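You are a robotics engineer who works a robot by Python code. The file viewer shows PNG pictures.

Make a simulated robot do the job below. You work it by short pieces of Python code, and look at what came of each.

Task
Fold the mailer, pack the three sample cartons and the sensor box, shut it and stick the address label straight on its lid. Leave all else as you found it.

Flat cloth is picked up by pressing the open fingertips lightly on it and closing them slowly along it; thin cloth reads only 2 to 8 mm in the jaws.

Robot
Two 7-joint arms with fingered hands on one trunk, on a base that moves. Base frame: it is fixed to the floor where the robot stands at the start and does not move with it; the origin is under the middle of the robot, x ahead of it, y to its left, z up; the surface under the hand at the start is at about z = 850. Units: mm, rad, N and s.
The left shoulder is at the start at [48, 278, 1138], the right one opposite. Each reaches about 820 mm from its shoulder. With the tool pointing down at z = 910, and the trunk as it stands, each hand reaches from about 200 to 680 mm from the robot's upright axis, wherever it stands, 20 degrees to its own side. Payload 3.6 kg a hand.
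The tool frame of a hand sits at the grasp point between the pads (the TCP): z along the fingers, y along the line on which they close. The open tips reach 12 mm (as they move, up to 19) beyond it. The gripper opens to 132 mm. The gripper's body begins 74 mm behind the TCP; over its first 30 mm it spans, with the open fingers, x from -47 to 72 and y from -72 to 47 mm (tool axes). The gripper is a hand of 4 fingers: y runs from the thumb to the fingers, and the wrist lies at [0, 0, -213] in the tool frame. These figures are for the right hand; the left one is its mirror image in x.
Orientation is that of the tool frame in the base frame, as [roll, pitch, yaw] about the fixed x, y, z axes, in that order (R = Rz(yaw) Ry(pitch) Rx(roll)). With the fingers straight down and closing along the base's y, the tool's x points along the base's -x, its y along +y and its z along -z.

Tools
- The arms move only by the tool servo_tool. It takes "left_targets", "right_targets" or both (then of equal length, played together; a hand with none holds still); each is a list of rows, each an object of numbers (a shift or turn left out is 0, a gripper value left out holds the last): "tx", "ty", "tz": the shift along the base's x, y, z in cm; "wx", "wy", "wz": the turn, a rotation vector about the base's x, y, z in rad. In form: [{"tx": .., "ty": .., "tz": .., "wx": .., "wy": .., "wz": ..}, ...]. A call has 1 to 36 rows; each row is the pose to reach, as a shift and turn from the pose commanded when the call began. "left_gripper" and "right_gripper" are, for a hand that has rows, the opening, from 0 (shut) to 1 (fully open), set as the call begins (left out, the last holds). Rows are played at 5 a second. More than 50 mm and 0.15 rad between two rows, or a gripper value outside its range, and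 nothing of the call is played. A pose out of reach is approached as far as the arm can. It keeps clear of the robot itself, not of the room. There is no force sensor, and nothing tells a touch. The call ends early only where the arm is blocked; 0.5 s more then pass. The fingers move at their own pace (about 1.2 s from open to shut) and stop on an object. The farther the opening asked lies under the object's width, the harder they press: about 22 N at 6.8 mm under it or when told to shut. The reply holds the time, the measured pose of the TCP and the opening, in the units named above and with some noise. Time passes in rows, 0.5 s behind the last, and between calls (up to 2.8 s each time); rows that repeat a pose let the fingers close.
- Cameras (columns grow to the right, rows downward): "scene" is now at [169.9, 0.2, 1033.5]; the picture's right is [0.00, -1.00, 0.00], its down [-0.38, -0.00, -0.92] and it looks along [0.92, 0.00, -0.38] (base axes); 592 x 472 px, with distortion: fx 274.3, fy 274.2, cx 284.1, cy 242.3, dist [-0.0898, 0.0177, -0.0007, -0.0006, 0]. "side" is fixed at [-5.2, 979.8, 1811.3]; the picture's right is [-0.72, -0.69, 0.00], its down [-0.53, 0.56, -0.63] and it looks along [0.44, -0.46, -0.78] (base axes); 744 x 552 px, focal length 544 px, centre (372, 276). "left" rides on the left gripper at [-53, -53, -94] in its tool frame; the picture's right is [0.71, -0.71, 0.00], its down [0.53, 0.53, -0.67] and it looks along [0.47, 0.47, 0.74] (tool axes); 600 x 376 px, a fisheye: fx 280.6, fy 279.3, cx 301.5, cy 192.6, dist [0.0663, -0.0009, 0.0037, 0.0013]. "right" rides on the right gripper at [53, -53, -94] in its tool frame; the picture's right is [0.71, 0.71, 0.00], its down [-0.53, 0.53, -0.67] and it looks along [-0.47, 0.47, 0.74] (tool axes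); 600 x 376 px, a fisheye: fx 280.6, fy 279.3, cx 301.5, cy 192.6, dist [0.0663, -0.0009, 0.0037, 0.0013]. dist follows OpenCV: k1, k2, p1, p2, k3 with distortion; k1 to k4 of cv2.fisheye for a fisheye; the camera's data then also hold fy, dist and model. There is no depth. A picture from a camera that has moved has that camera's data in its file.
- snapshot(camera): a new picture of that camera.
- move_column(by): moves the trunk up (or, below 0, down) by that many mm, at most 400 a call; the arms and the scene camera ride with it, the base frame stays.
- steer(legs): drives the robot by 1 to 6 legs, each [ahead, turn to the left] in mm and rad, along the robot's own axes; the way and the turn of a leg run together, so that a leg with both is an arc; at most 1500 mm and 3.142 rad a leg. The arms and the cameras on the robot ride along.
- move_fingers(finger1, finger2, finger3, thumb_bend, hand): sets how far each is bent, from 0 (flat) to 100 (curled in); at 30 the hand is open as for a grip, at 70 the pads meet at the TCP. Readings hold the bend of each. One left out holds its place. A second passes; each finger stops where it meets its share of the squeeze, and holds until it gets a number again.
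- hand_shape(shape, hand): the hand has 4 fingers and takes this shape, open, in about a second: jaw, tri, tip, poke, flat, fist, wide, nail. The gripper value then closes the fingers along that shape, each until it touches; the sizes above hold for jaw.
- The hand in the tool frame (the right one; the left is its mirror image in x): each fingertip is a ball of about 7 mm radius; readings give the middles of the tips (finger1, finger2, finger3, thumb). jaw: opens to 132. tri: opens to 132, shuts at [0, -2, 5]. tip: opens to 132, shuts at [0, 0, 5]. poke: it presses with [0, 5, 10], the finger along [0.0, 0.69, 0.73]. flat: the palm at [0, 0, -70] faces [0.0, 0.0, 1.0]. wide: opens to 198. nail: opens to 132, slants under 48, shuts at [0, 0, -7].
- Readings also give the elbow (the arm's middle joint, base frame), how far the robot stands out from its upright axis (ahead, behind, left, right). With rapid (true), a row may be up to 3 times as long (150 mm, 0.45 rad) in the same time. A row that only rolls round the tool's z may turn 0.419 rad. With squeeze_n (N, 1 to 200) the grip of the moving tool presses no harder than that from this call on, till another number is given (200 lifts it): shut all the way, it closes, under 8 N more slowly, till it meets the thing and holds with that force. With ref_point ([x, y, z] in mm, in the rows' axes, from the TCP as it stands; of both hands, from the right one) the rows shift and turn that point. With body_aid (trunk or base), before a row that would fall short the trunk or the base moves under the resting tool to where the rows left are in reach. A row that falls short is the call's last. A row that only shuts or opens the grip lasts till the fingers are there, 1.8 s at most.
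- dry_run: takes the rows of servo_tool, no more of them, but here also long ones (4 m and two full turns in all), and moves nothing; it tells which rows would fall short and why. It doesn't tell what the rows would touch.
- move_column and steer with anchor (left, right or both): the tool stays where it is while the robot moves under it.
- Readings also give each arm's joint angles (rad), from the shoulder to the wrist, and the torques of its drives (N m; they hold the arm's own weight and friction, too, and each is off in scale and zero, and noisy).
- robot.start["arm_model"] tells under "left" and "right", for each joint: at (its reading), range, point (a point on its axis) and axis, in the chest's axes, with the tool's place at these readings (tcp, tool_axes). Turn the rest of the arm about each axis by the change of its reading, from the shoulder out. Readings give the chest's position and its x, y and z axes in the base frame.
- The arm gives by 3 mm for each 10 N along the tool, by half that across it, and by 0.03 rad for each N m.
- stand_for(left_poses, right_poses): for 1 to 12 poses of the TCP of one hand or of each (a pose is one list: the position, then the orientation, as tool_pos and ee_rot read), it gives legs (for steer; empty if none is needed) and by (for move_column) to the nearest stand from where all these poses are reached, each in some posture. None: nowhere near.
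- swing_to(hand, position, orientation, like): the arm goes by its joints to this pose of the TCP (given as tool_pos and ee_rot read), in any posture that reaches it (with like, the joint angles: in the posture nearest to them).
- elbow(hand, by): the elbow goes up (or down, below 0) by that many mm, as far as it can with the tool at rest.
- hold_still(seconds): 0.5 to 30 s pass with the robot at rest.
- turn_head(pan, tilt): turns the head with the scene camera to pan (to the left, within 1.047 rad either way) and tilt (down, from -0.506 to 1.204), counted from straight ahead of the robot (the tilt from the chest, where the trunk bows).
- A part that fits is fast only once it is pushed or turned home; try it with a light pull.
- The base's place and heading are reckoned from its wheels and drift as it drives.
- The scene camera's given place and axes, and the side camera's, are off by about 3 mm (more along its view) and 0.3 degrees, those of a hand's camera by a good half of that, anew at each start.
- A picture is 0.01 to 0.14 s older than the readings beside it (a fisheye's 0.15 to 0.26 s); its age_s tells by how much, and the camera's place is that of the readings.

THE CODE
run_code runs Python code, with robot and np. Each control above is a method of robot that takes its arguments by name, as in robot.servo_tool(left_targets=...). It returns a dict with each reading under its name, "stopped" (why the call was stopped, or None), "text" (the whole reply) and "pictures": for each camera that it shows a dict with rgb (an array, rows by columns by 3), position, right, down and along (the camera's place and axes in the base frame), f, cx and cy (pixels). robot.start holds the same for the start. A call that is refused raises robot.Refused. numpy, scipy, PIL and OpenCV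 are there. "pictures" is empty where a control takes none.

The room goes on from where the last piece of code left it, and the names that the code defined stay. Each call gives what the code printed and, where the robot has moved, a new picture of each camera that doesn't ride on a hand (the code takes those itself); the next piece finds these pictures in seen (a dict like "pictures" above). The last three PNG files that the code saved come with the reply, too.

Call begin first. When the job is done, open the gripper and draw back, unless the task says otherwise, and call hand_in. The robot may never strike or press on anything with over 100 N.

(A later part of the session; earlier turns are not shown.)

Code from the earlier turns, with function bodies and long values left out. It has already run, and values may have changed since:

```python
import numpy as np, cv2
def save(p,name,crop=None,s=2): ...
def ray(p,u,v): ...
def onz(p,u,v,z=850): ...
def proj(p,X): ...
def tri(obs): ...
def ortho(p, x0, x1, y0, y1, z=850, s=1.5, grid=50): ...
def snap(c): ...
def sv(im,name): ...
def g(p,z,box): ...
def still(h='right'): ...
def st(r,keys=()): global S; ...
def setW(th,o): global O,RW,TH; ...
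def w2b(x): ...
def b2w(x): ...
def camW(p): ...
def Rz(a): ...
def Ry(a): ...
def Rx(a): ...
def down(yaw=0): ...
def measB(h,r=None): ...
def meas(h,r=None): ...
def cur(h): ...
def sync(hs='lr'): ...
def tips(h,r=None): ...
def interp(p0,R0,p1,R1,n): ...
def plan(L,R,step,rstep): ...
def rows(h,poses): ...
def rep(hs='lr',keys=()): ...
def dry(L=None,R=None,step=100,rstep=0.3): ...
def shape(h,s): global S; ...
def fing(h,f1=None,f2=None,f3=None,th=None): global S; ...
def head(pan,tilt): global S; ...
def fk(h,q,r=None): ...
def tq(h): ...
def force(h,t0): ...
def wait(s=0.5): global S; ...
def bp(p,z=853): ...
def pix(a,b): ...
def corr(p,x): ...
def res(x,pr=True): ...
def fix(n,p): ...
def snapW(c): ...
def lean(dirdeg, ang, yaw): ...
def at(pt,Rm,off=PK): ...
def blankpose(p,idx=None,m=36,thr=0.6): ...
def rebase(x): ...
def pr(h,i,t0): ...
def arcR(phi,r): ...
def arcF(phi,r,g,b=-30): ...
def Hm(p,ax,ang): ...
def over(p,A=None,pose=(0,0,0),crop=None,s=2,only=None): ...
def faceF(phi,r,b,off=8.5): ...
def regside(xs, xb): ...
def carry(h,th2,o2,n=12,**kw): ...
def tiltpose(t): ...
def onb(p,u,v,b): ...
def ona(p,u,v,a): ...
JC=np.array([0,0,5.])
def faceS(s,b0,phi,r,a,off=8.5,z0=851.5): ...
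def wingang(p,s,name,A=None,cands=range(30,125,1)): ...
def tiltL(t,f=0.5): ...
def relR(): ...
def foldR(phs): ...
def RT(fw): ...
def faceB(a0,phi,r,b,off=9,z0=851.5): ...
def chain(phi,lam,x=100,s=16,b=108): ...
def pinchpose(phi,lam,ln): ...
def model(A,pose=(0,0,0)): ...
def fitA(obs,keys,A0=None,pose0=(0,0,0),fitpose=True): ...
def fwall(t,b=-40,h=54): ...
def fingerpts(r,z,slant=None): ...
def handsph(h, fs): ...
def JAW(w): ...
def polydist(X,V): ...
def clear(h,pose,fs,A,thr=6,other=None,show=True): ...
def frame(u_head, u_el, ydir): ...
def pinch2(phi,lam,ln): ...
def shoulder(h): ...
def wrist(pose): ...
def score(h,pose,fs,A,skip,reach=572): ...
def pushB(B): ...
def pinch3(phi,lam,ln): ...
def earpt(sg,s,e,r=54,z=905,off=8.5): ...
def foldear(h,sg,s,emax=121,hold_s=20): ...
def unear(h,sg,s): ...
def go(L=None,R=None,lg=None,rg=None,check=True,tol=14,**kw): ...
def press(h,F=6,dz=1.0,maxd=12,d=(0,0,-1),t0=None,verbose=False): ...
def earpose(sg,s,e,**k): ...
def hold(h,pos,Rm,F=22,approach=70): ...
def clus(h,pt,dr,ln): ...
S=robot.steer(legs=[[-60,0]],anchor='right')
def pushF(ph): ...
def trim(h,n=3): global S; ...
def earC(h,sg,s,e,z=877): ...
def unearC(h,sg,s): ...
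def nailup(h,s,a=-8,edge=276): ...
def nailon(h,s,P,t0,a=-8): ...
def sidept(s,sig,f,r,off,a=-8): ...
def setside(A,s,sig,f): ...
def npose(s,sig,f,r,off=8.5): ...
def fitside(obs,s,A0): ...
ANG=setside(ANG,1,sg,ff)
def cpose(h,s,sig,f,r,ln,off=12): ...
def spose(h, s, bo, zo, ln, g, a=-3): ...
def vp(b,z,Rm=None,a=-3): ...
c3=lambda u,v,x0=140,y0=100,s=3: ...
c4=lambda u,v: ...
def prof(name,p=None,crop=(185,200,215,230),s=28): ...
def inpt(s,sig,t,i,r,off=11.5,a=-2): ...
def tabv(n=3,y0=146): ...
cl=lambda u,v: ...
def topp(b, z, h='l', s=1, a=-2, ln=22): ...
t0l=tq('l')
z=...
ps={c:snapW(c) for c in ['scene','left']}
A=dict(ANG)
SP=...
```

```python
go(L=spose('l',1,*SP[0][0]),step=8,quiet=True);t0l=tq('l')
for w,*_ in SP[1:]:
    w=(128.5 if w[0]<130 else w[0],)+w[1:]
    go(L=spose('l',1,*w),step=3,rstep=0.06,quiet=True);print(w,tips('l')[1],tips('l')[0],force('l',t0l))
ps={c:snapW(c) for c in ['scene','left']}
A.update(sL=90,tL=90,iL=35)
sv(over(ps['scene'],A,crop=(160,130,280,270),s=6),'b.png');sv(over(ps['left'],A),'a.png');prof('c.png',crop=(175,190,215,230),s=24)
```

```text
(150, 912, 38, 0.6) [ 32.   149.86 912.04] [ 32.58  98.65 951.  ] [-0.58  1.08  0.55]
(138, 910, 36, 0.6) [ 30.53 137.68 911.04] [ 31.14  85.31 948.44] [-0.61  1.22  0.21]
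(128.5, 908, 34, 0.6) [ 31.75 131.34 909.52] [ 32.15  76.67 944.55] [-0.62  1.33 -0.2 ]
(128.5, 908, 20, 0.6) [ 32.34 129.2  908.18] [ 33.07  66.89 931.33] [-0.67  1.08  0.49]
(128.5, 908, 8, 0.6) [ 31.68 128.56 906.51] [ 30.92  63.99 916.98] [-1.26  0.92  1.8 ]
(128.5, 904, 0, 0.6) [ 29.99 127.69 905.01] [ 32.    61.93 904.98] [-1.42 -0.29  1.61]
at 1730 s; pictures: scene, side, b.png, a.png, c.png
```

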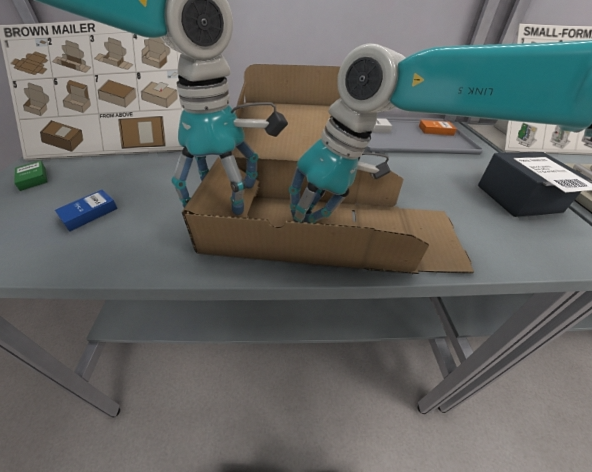

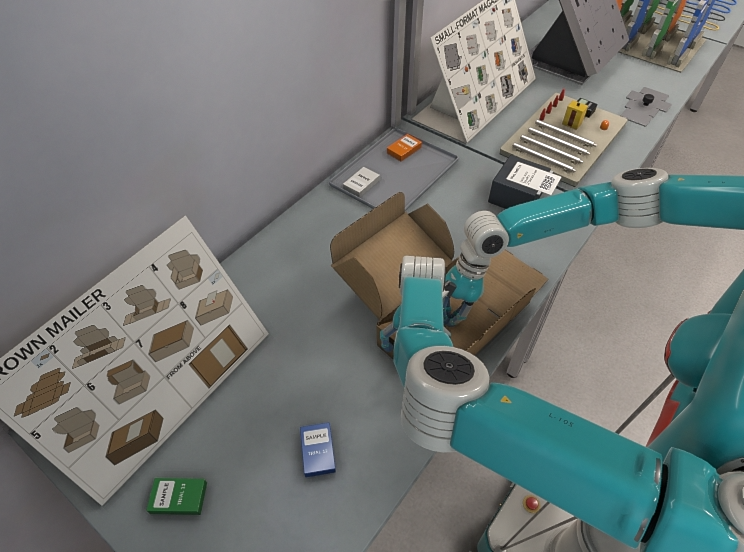

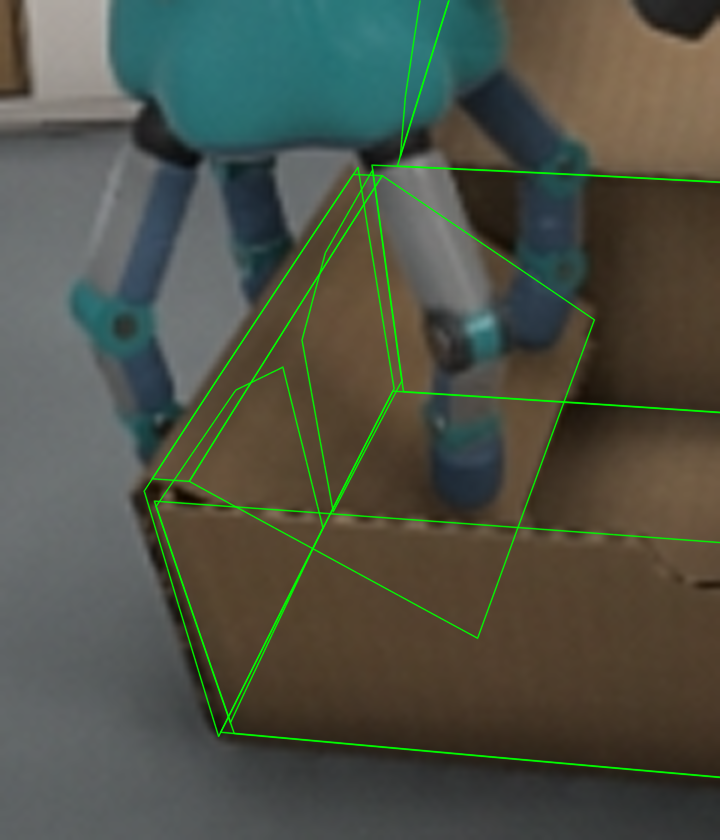

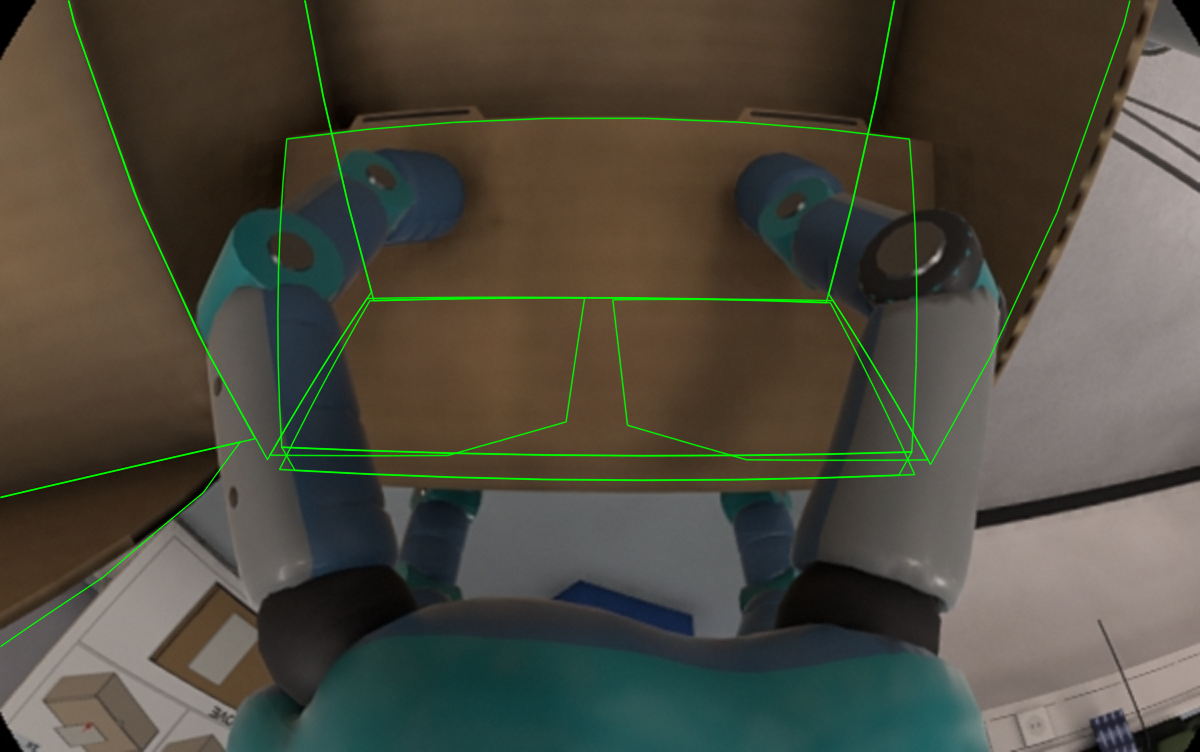

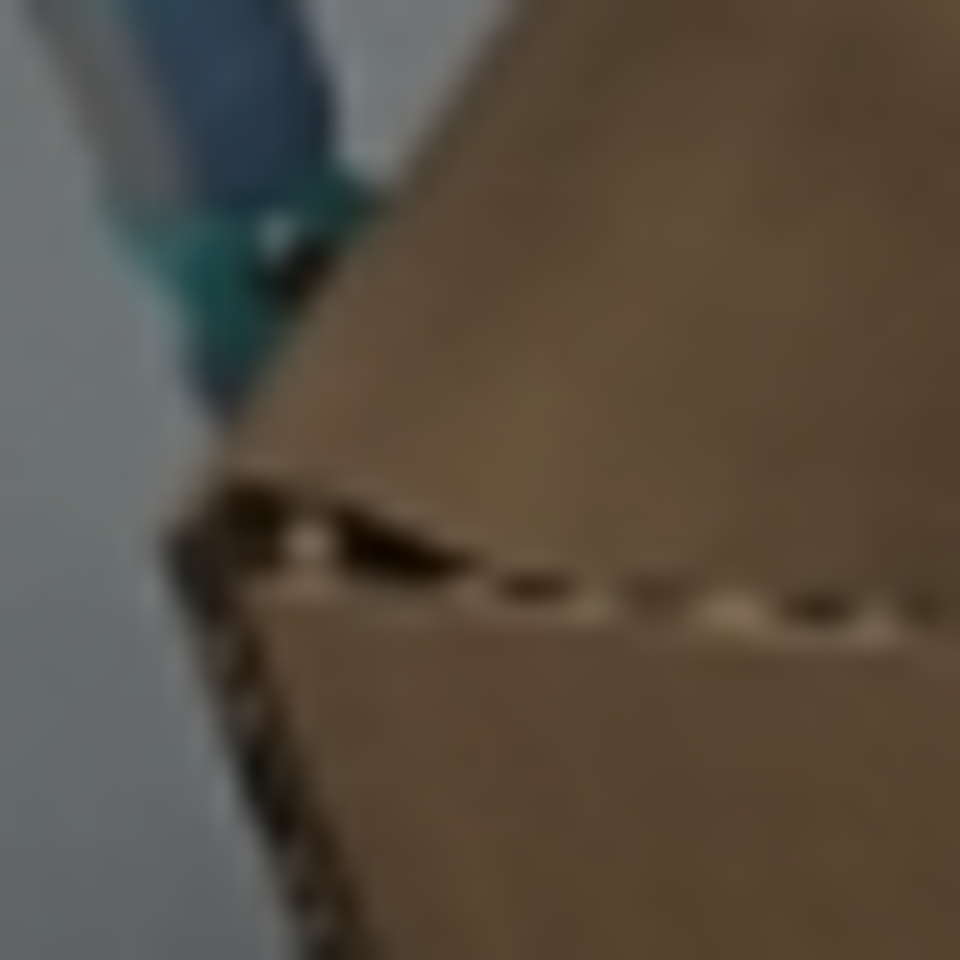

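```python
for g,z in((0.5,898),(0.4,889),(0.32,880)):
    go(L=spose('l',1,129,z,0,g),lg=g,step=4,quiet=True,hold=5,squeeze_n=14);print(g,tips('l')[:,1],tips('l')[0,2],S['left_grip_width'],force('l',t0l))
wait(10)
ps={c:snapW(c) for c in ['scene','left','right']}
A.update(sL=90,tL=90,iL=72)
save(ps['right'],'b.png',crop=(200,180,400,330),s=5);sv(over(ps['left'],A),'a.png');prof('c.png',crop=(175,190,215,230),s=24)
```

```text
0.5 [ 71.3  128.22 129.2   72.13] 896.9279492826212 66.6 [-1.4   0.09  1.68]
0.4 [ 82.5  126.76 126.89  83.55] 888.858848003163 48.8 [-1.74  0.81  2.56]
0.32 [ 89.18 127.37 127.98  90.23] 880.4245701145575 43.2 [-1.42 -0.12  2.33]
at 1746 s; pictures: scene, side, b.png, a.png, c.png
```

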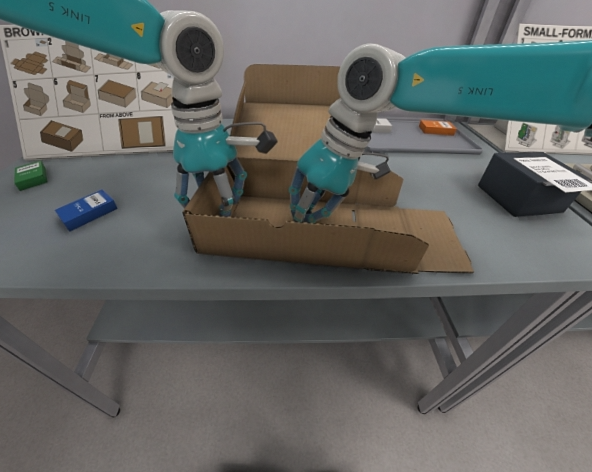

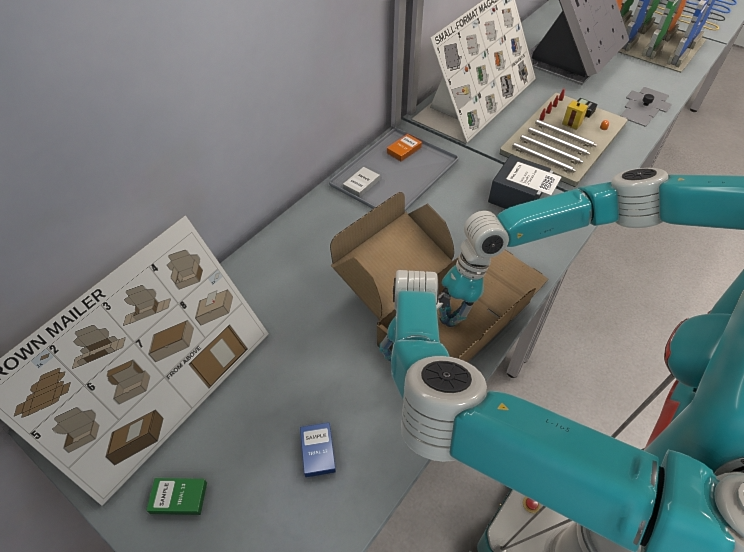

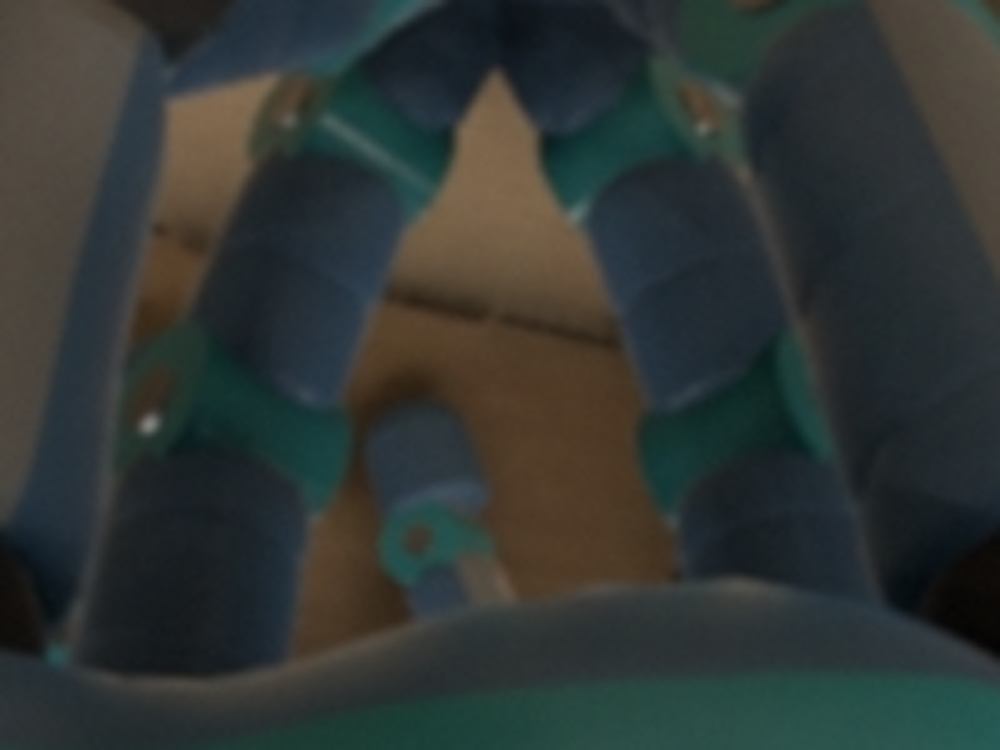

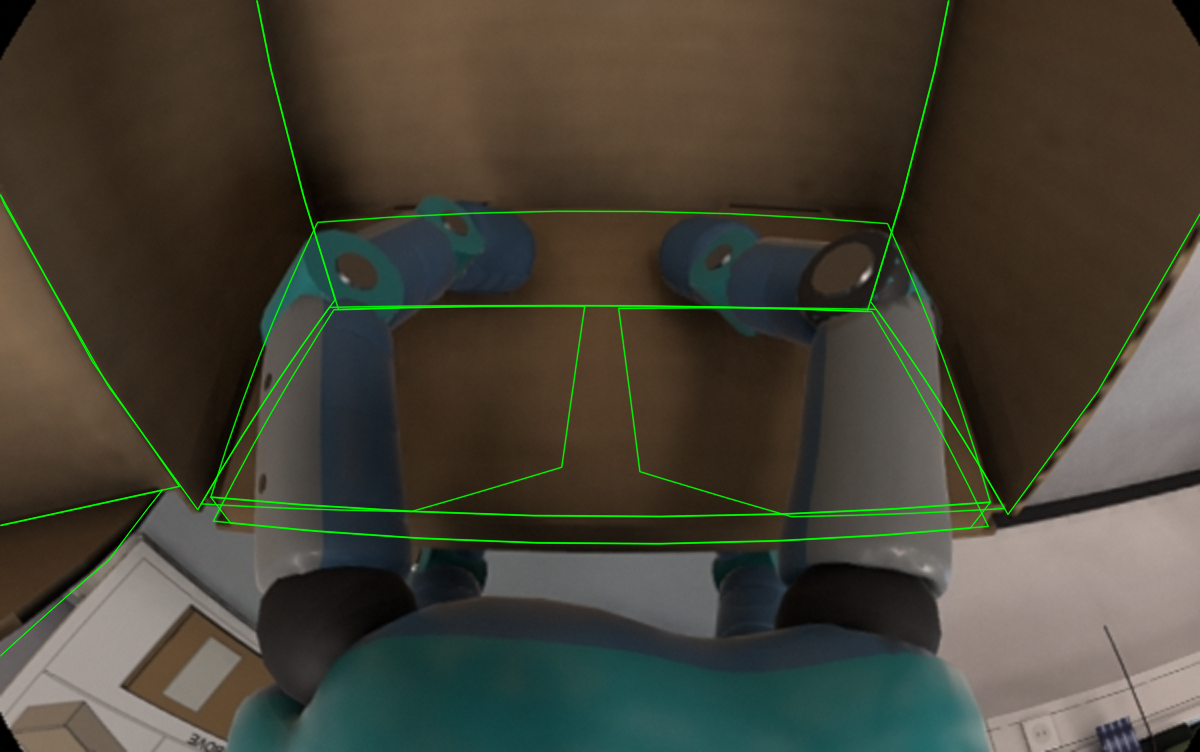

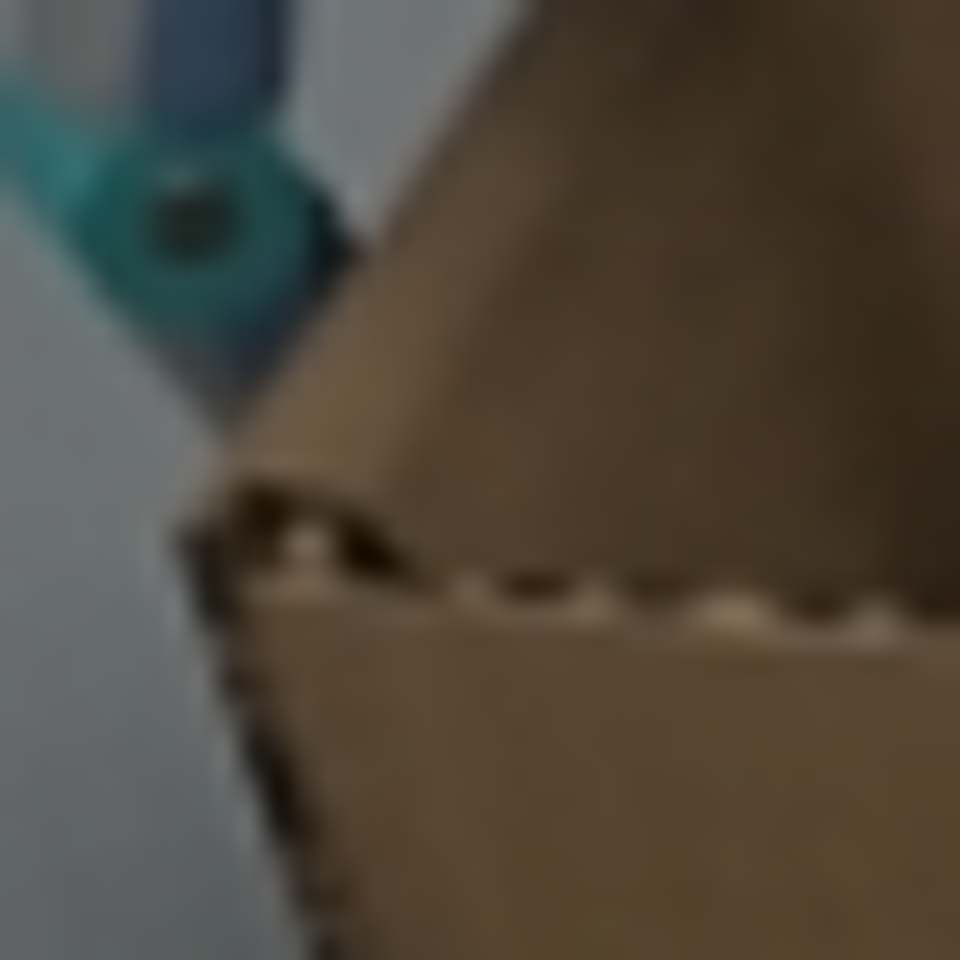

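```python
go(L=vp(112,874),step=3,quiet=True);print(tips('l')[:,1],force('l',t0l))
go(L=vp(116.5,874),lg=0,step=3,quiet=True,hold=6,squeeze_n=200);print(tips('l'),S['left_grip_width'],force('l',t0l))
ps={c:snapW(c) for c in ['scene','left','right']}
save(ps['right'],'b.png',crop=(200,180,400,330),s=5);save(np.clip(ps['left']['rgb']*1.6,0,255).astype(np.uint8),'a.png');prof('c.png',crop=(175,190,215,230),s=24)
```

```text
[ 89.33 130.4  129.57  89.41] [-2.07 -2.98  5.91]
[[  7.63 107.51 877.21]
 [  3.4  125.13 878.46]
 [ -8.98 124.55 877.89]
 [-13.23 107.53 878.  ]] 29.5 [-4.17  1.58 -0.01]
at 1749 s; pictures: scene, side, b.png, a.png, c.png
```

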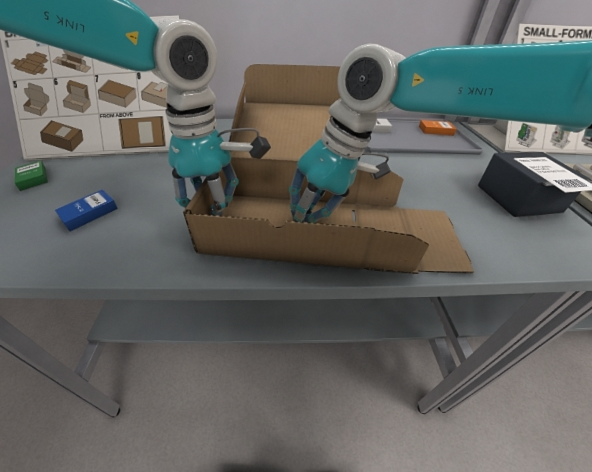

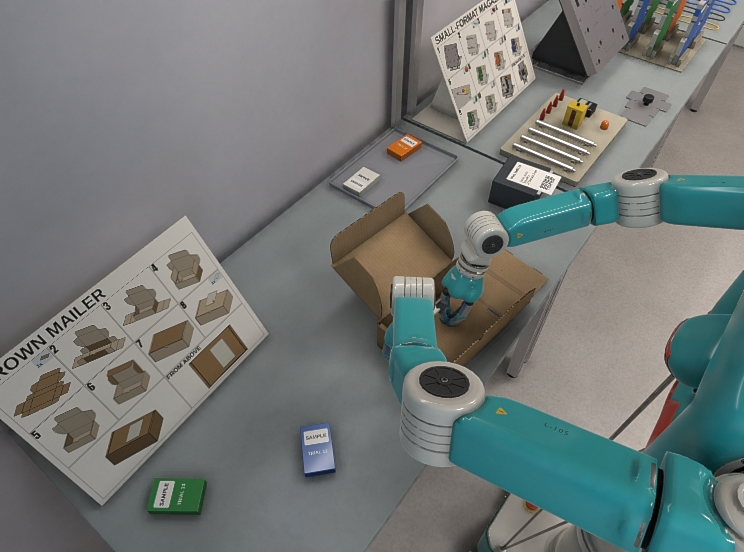

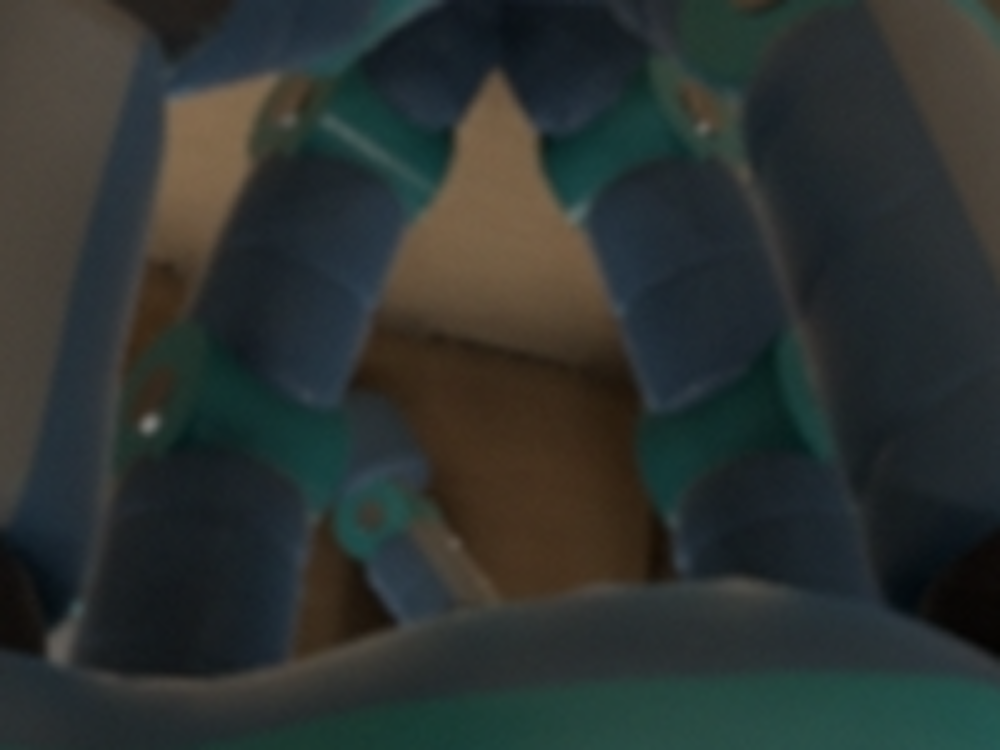

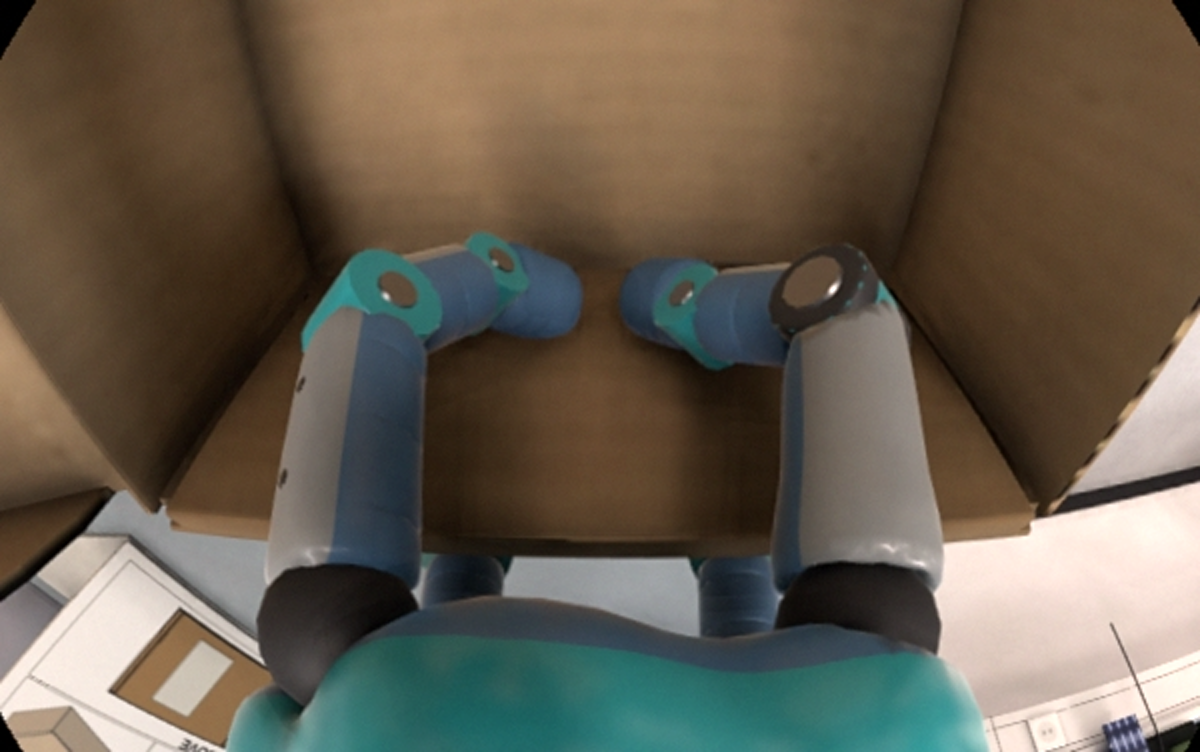

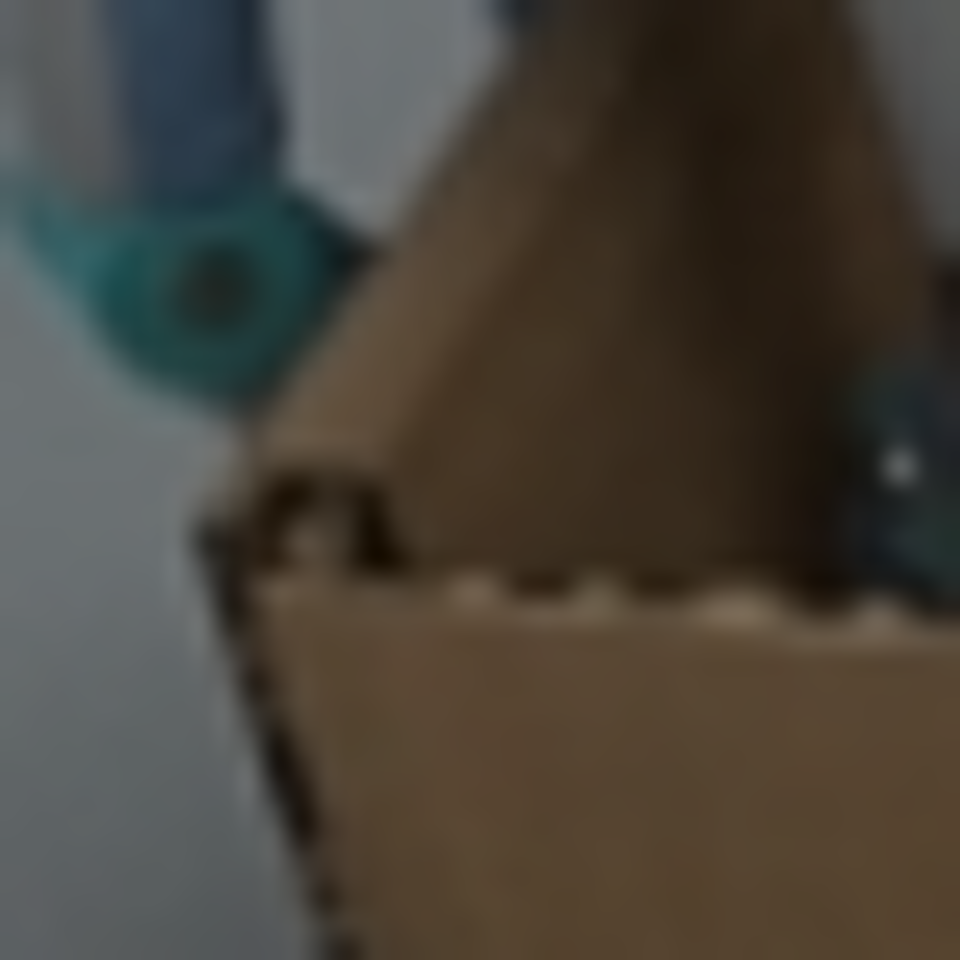

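```python
go(L=vp(116.5,874),lg=0,quiet=True,hold=8,squeeze_n=4)
go(L=vp(116.5,876),lg=0.55,quiet=True,hold=4);wait(5)
ps={c:snapW(c) for c in ['scene','left','right']}
save(ps['right'],'b.png',crop=(200,180,400,330),s=5);save(np.clip(ps['left']['rgb']*1.6,0,255).astype(np.uint8),'a.png');prof('c.png',crop=(175,190,215,230),s=24)
```

```text
at 1757 s; pictures: scene, side, b.png, a.png, c.png
```

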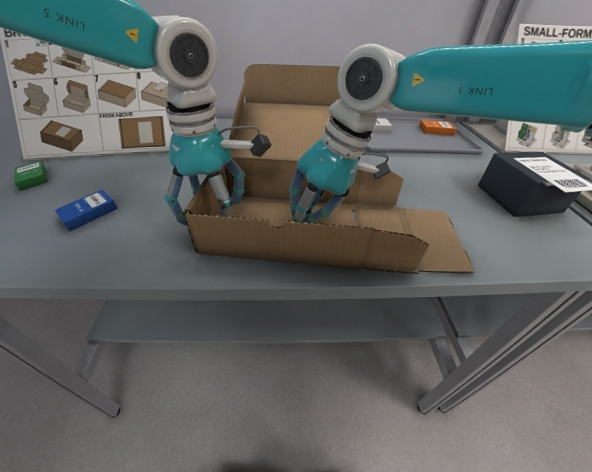

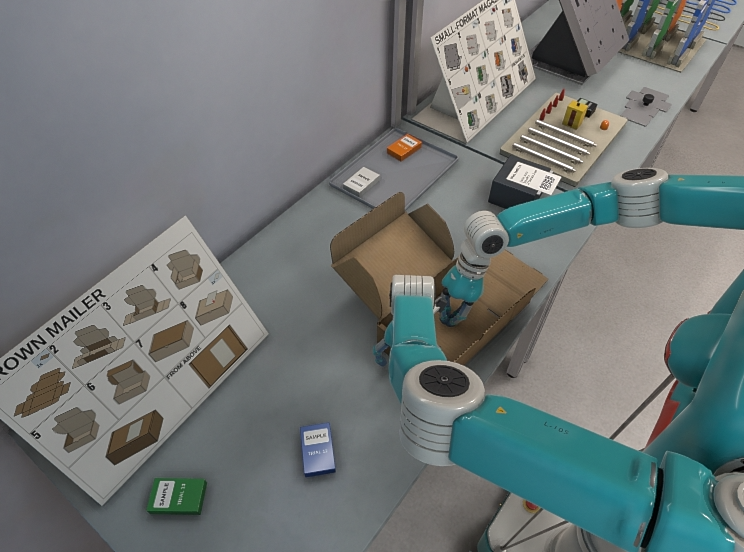

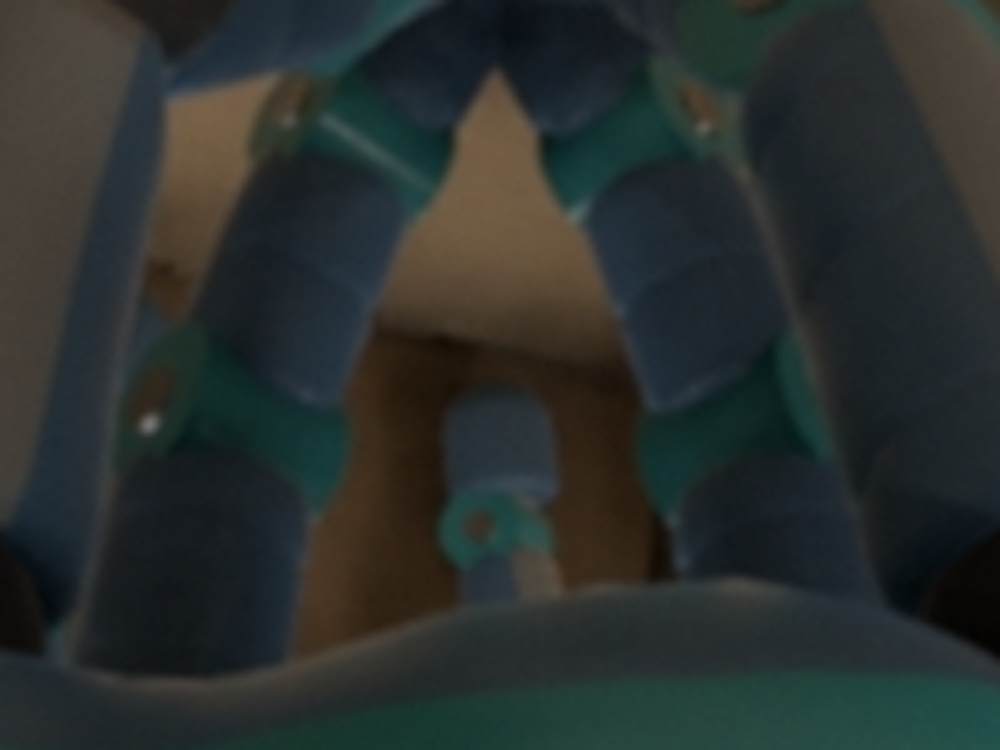

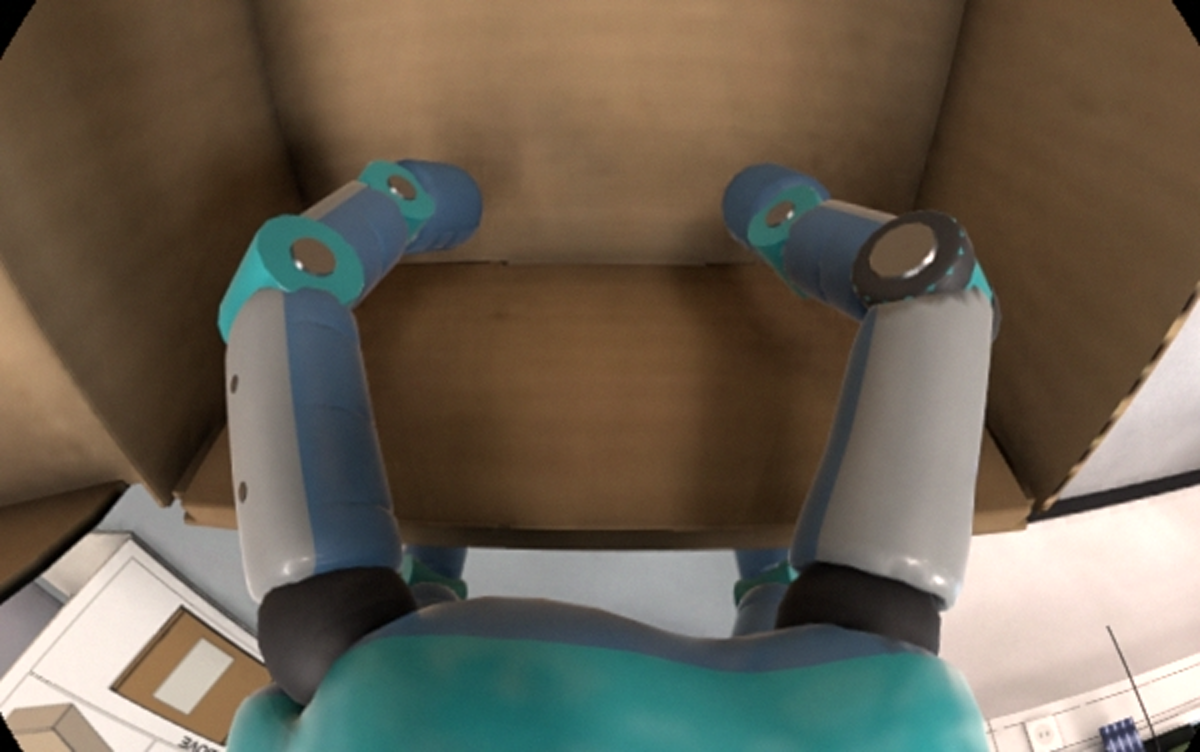

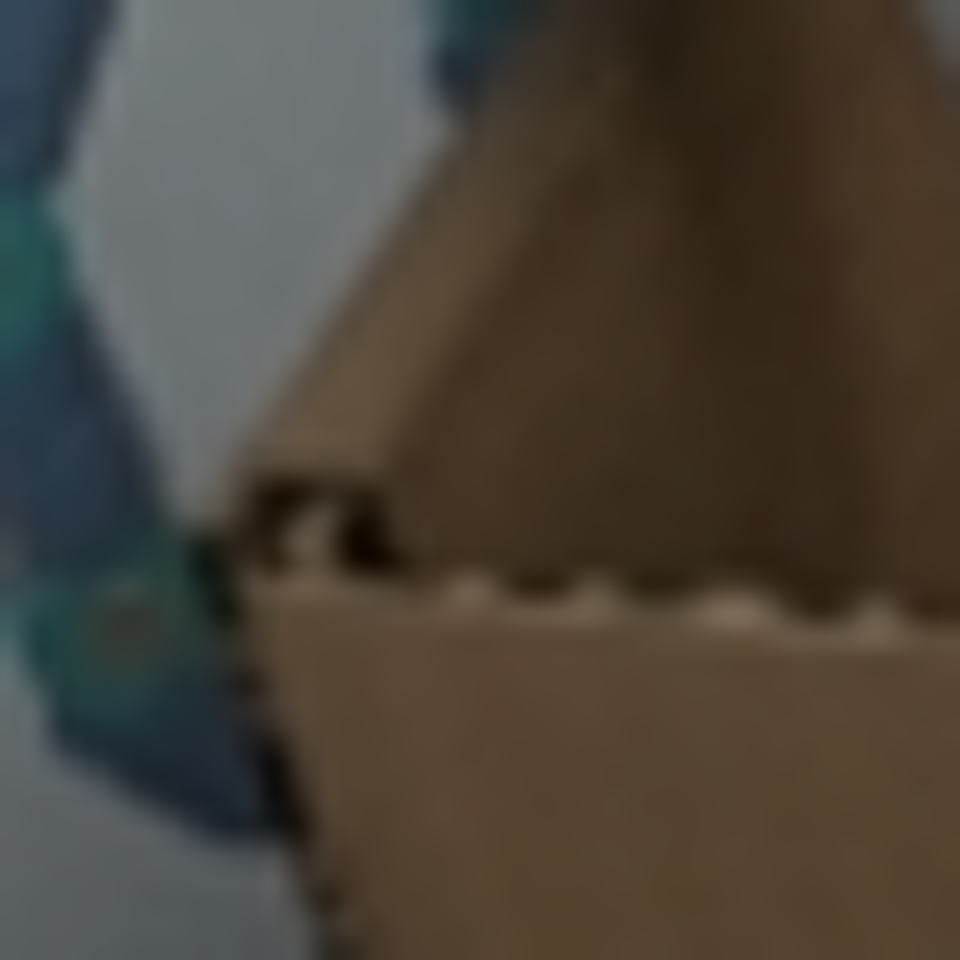

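```python
go(L=vp(116.5,975),step=12,quiet=True,squeeze_n=200)
ANG.update(sL=90,tL=90,iL=90,eFL=90,eBL=90)
for yaw in (115,135,90,45,0,-45,180):
  for ln,b in ((20,26),(10,30),(0,30)):
    p=at([10,b,864],lean(-90,ln,yaw),JC);print(yaw,ln,b,end='')
    clear('l',p,JAW(0),ANG,thr=14,other=('r',spose('r',-1,128.5,904,0,0.6),JAW(0.6)))
```

```text
115 20 26    {'f1tip/base': 1.8, 'cam/sL': 2.6, 'cam/tL': 2.6, 'thtip/base': 3.0, 'f1tip/table': 4.8, 'f2tip/base': 5.0, 'thtip/table': 6.0, 'f3tip/base': 6.2, 'cam/eBL': 7.1, 'f2tip/table': 8.0, 'f1/base': 8.7, 'palm/tL': 8.9, 'palm/iL': 8.9, 'f3tip/table': 9.2, 'cam/iL': 9.7, 'th/base': 11.7, 'f1/table': 11.7}
115 10 30    {'palm/hand': 0.8, 'f1tip/base': 2.9, 'thtip/base': 3.5, 'f2tip/base': 4.5, 'f3tip/base': 5.1, 'f1tip/table': 5.9, 'thtip/table': 6.5, 'f2tip/table': 7.5, 'f3tip/table': 8.1, 'f1/base': 12.0, 'cam/sL': 12.9, 'cam/tL': 12.9, 'th/base': 13.6}
115 0 30    {'palm/hand': -19.7, 'wrist/hand': -0.5, 'thtip/base': 4.0, 'f2tip/base': 4.0, 'f3tip/base': 4.0, 'f1tip/base': 4.0, 'thtip/table': 7.0, 'f2tip/table': 7.0, 'f3tip/table': 7.0, 'f1tip/table': 7.0}
135 20 26    {'thtip/base': 2.3, 'f1tip/base': 2.3, 'thtip/table': 5.3, 'f1tip/table': 5.3, 'f2tip/base': 5.7, 'f3tip/base': 5.7, 'cam/sL': 5.7, 'cam/tL': 5.7, 'f2tip/table': 8.7, 'f3tip/table': 8.7, 'palm/tL': 9.8, 'palm/iL': 9.8, 'f1/base': 9.9, 'th/base': 9.9, 'f1/table': 12.9, 'th/table': 12.9, 'cam/iL': 13.3}
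135 10 30    {'palm/hand': 0.7, 'thtip/base': 3.1, 'f1tip/base': 3.1, 'f2tip/base': 4.9, 'f3tip/base': 4.9, 'thtip/table': 6.1, 'f1tip/table': 6.1, 'f2tip/table': 7.9, 'f3tip/table': 7.9, 'f1/base': 12.7, 'th/base': 12.7, 'cam/sL': 13.5, 'cam/tL': 13.5}
135 0 30    {'palm/hand': -20.2, 'wrist/hand': -0.5, 'thtip/base': 4.0, 'f2tip/base': 4.0, 'f3tip/base': 4.0, 'f1tip/base': 4.0, 'thtip/table': 7.0, 'f2tip/table': 7.0, 'f3tip/table': 7.0, 'f1tip/table': 7.0}
90 20 26    {'cam/wL': -1.7, 'cam/sL': 0.3, 'cam/tL': 0.3, 'f1tip/base': 1.6, 'cam/iL': 2.0, 'cam/eBL': 2.4, 'cam/B': 2.9, 'thtip/base': 4.0, 'f2tip/base': 4.0, 'f1tip/table': 4.6, 'cam/lid': 5.1, 'f3tip/base': 6.4, 'thtip/table': 7.0, 'f2tip/table': 7.0, 'f1/base': 8.1, 'palm/tL': 8.7, 'palm/iL': 8.7, 'f3tip/table': 9.4, 'f1/table': 11.1, 'f1/tL': 11.9, 'f1/iL': 11.9}
90 10 30    {'cam/wL': -4.0, 'palm/hand': 1.3, 'f1tip/base': 2.8, 'thtip/base': 4.0, 'f2tip/base': 4.0, 'f3tip/base': 5.2, 'f1tip/table': 5.8, 'thtip/table': 7.0, 'f2tip/table': 7.0, 'f3tip/table': 8.2, 'f1/base': 11.8}
90 0 30    {'palm/hand': -19.7, 'wrist/hand': -0.5, 'cam/wL': 0.7, 'thtip/base': 4.0, 'f2tip/base': 4.0, 'f3tip/base': 4.0, 'f1tip/base': 4.0, 'thtip/table': 7.0, 'f2tip/table': 7.0, 'f3tip/table': 7.0, 'f1tip/table': 7.0}
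45 20 26    {'f2tip/base': 2.3, 'f1tip/base': 2.3, 'f2tip/table': 5.3, 'f1tip/table': 5.3, 'thtip/base': 5.7, 'f3tip/base': 5.7, 'thtip/table': 8.7, 'f3tip/table': 8.7, 'palm/tL': 9.8, 'palm/iL': 9.8, 'f1/base': 9.9, 'f2/base': 9.9, 'f1/table': 12.9, 'f2/table': 12.9, 'cam/wL': 13.7, 'cam/lid': 13.8}
45 10 30    {'palm/hand': 0.7, 'f2tip/base': 3.1, 'f1tip/base': 3.1, 'thtip/base': 4.9, 'f3tip/base': 4.9, 'f2tip/table': 6.1, 'f1tip/table': 6.1, 'thtip/table': 7.9, 'f3tip/table': 7.9, 'f1/base': 12.7, 'f2/base': 12.7}
45 0 30    {'palm/hand': -20.2, 'wrist/hand': -0.5, 'thtip/base': 4.0, 'f2tip/base': 4.0, 'f3tip/base': 4.0, 'f1tip/base': 4.0, 'thtip/table': 7.0, 'f2tip/table': 7.0, 'f3tip/table': 7.0, 'f1tip/table': 7.0}
0 20 26    {'f2tip/base': 1.6, 'f3tip/base': 4.0, 'f1tip/base': 4.0, 'f2tip/table': 4.6, 'thtip/base': 6.4, 'f3tip/table': 7.0, 'f1tip/table': 7.0, 'f2/base': 8.1, 'palm/tL': 8.7, 'palm/iL': 8.7, 'thtip/table': 9.4, 'f2/table': 11.1, 'f2/tL': 11.9, 'f2/iL': 11.9}
0 10 30    {'palm/hand': 1.3, 'f2tip/base': 2.8, 'f3tip/base': 4.0, 'f1tip/base': 4.0, 'thtip/base': 5.2, 'f2tip/table': 5.8, 'f3tip/table': 7.0, 'f1tip/table': 7.0, 'thtip/table': 8.2, 'f2/base': 11.8}
0 0 30    {'palm/hand': -19.7, 'wrist/hand': -0.5, 'thtip/base': 4.0, 'f2tip/base': 4.0, 'f3tip/base': 4.0, 'f1tip/base': 4.0, 'thtip/table': 7.0, 'f2tip/table': 7.0, 'f3tip/table': 7.0, 'f1tip/table': 7.0, 'cam/hand': 9.4}
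-45 20 26    {'cam/hand': -27.5, 'f2tip/base': 2.3, 'f3tip/base': 2.3, 'f2tip/table': 5.3, 'f3tip/table': 5.3, 'thtip/base': 5.7, 'f1tip/base': 5.7, 'thtip/table': 8.7, 'f1tip/table': 8.7, 'palm/tL': 9.8, 'palm/iL': 9.8, 'f3/base': 9.9, 'f2/base': 9.9, 'f3/table': 12.9, 'f2/table': 12.9}
-45 10 30    {'cam/hand': -15.3, 'palm/hand': 0.7, 'f2tip/base': 3.1, 'f3tip/base': 3.1, 'thtip/base': 4.9, 'f1tip/base': 4.9, 'f2tip/table': 6.1, 'f3tip/table': 6.1, 'thtip/table': 7.9, 'f1tip/table': 7.9, 'f3/base': 12.7, 'f2/base': 12.7}
-45 0 30    {'cam/hand': -20.4, 'palm/hand': -20.2, 'wrist/hand': -0.5, 'thtip/base': 4.0, 'f2tip/base': 4.0, 'f3tip/base': 4.0, 'f1tip/base': 4.0, 'thtip/table': 7.0, 'f2tip/table': 7.0, 'f3tip/table': 7.0, 'f1tip/table': 7.0}
180 20 26    {'cam/sL': 0.3, 'cam/tL': 0.3, 'thtip/base': 1.6, 'cam/iL': 2.0, 'cam/eFL': 2.7, 'f3tip/base': 4.0, 'f1tip/base': 4.0, 'thtip/table': 4.6, 'f2tip/base': 6.4, 'f3tip/table': 7.0, 'f1tip/table': 7.0, 'th/base': 8.1, 'palm/tL': 8.7, 'palm/iL': 8.7, 'f2tip/table': 9.4, 'th/table': 11.1, 'th/tL': 11.9, 'th/iL': 11.9}
180 10 30    {'palm/hand': 1.3, 'thtip/base': 2.8, 'f3tip/base': 4.0, 'f1tip/base': 4.0, 'f2tip/base': 5.2, 'thtip/table': 5.8, 'f3tip/table': 7.0, 'f1tip/table': 7.0, 'f2tip/table': 8.2, 'th/base': 11.8}
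180 0 30    {'palm/hand': -19.7, 'wrist/hand': -0.5, 'thtip/base': 4.0, 'f2tip/base': 4.0, 'f3tip/base': 4.0, 'f1tip/base': 4.0, 'thtip/table': 7.0, 'f2tip/table': 7.0, 'f3tip/table': 7.0, 'f1tip/table': 7.0}
at 1759 s; pictures: scene, side
```

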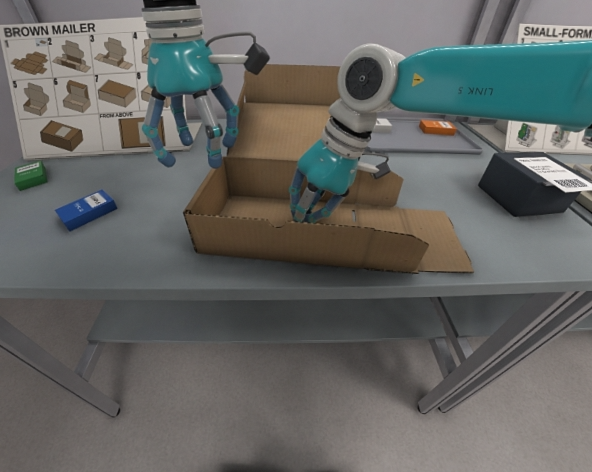

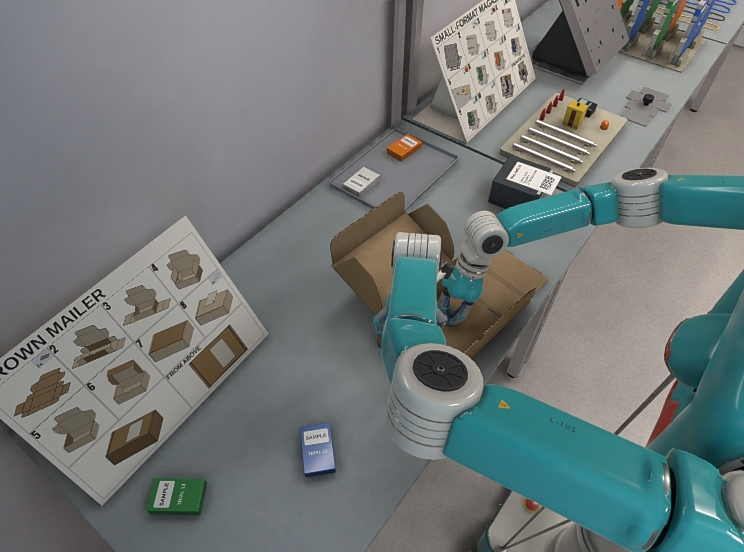

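```python
pR,RR=cur('r')
go(R=[(pR+[0,0,16],RR),(pR+[0,-20,110],RR),(np.array([-40,-230,1010.]),down(150))],step=14,quiet=True)
HL=lean(-90,8,30);clear('l',at([5,42,864],HL,JC),JAW(0),ANG,thr=14,other=('r',spose('r',-1,128.5,904,0,0.6),JAW(0.6)))
go(L=at([5,60,985],HL,JC),lg=0,quiet=True,step=15)
hold('l',(5,42),HL,F=24)
ps={c:snapW(c) for c in ['scene','left','right']}
sv(over(ps['scene'],ANG,crop=(140,60,500,300),s=3),'b.png');sv(over(ps['right'],ANG),'a.png')
print(shoulder('r'))
for sg in(-1,1):
    for e in(-16,30,70,119):
        p=earC('r',sg,-1,e);A=dict(ANG);A['eFR' if sg<0 else 'eBR']=max(e,0);print(sg,e,p[0],np.linalg.norm(wrist(p)-shoulder('r')),end='');clear('r',p,JAW(0),A,thr=5,other=('l',cur('l'),JAW(0)))
```

```text
{'f2tip/base': 3.2, 'f1tip/base': 3.5, 'f3tip/base': 4.5, 'thtip/base': 4.8, 'f2tip/table': 6.2, 'f1tip/table': 6.5, 'palm/hand': 6.6, 'f3tip/table': 7.5, 'thtip/table': 7.8, 'f2/base': 12.8, 'f1/base': 13.7}
press l at [  5.    42.7  855.95] meas [  6.52  42.2  866.8 ] F [-5.32  3.35 25.43]
[-434.04 -337.96 1274.48]
-1 -16 [-107.5  -170.8   880.08] 330.0312281040866    {}
-1 30 [ -61.01 -174.87  880.08] 371.1967299733933    {'f1tip/eFR': -3.0, 'f1/eFR': -2.2, 'thtip/eFR': 0.5, 'f2tip/eFR': 3.9}
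-1 70 [ -29.18 -150.68  880.08] 441.9457083621997    {'f1tip/eFR': -0.3, 'thtip/eFR': 0.1, 'f1/eFR': 2.6, 'th/eFR': 3.6}
-1 119 [ -28.96 -108.04  880.08] 503.3737978668357    {'thtip/eFR': -0.9, 'th/eFR': 0.1, 'f1tip/eFR': 3.4}
1 -16 [ 107.5  -170.8   880.08] 743.5410466508665    {}
1 30 [  61.01 -174.87  880.08] 665.1642938121198    {'thtip/eBR': -2.6, 'th/eBR': -1.7, 'f1tip/eBR': 0.8, 'f3tip/eBR': 4.1}
1 70 [  29.18 -150.68  880.08] 578.2794186224121    {'thtip/eBR': -0.2, 'f1tip/eBR': 0.2, 'th/eBR': 2.7, 'f1/eBR': 3.8}
1 119 [  28.96 -108.04  880.08] 519.7875140506917    {'f1tip/eBR': -1.1, 'f1/eBR': -0.2, 'thtip/eBR': 3.2, 'f2tip/eBR': 4.9}
at 1775 s; pictures: scene, side, b.png, a.png
```

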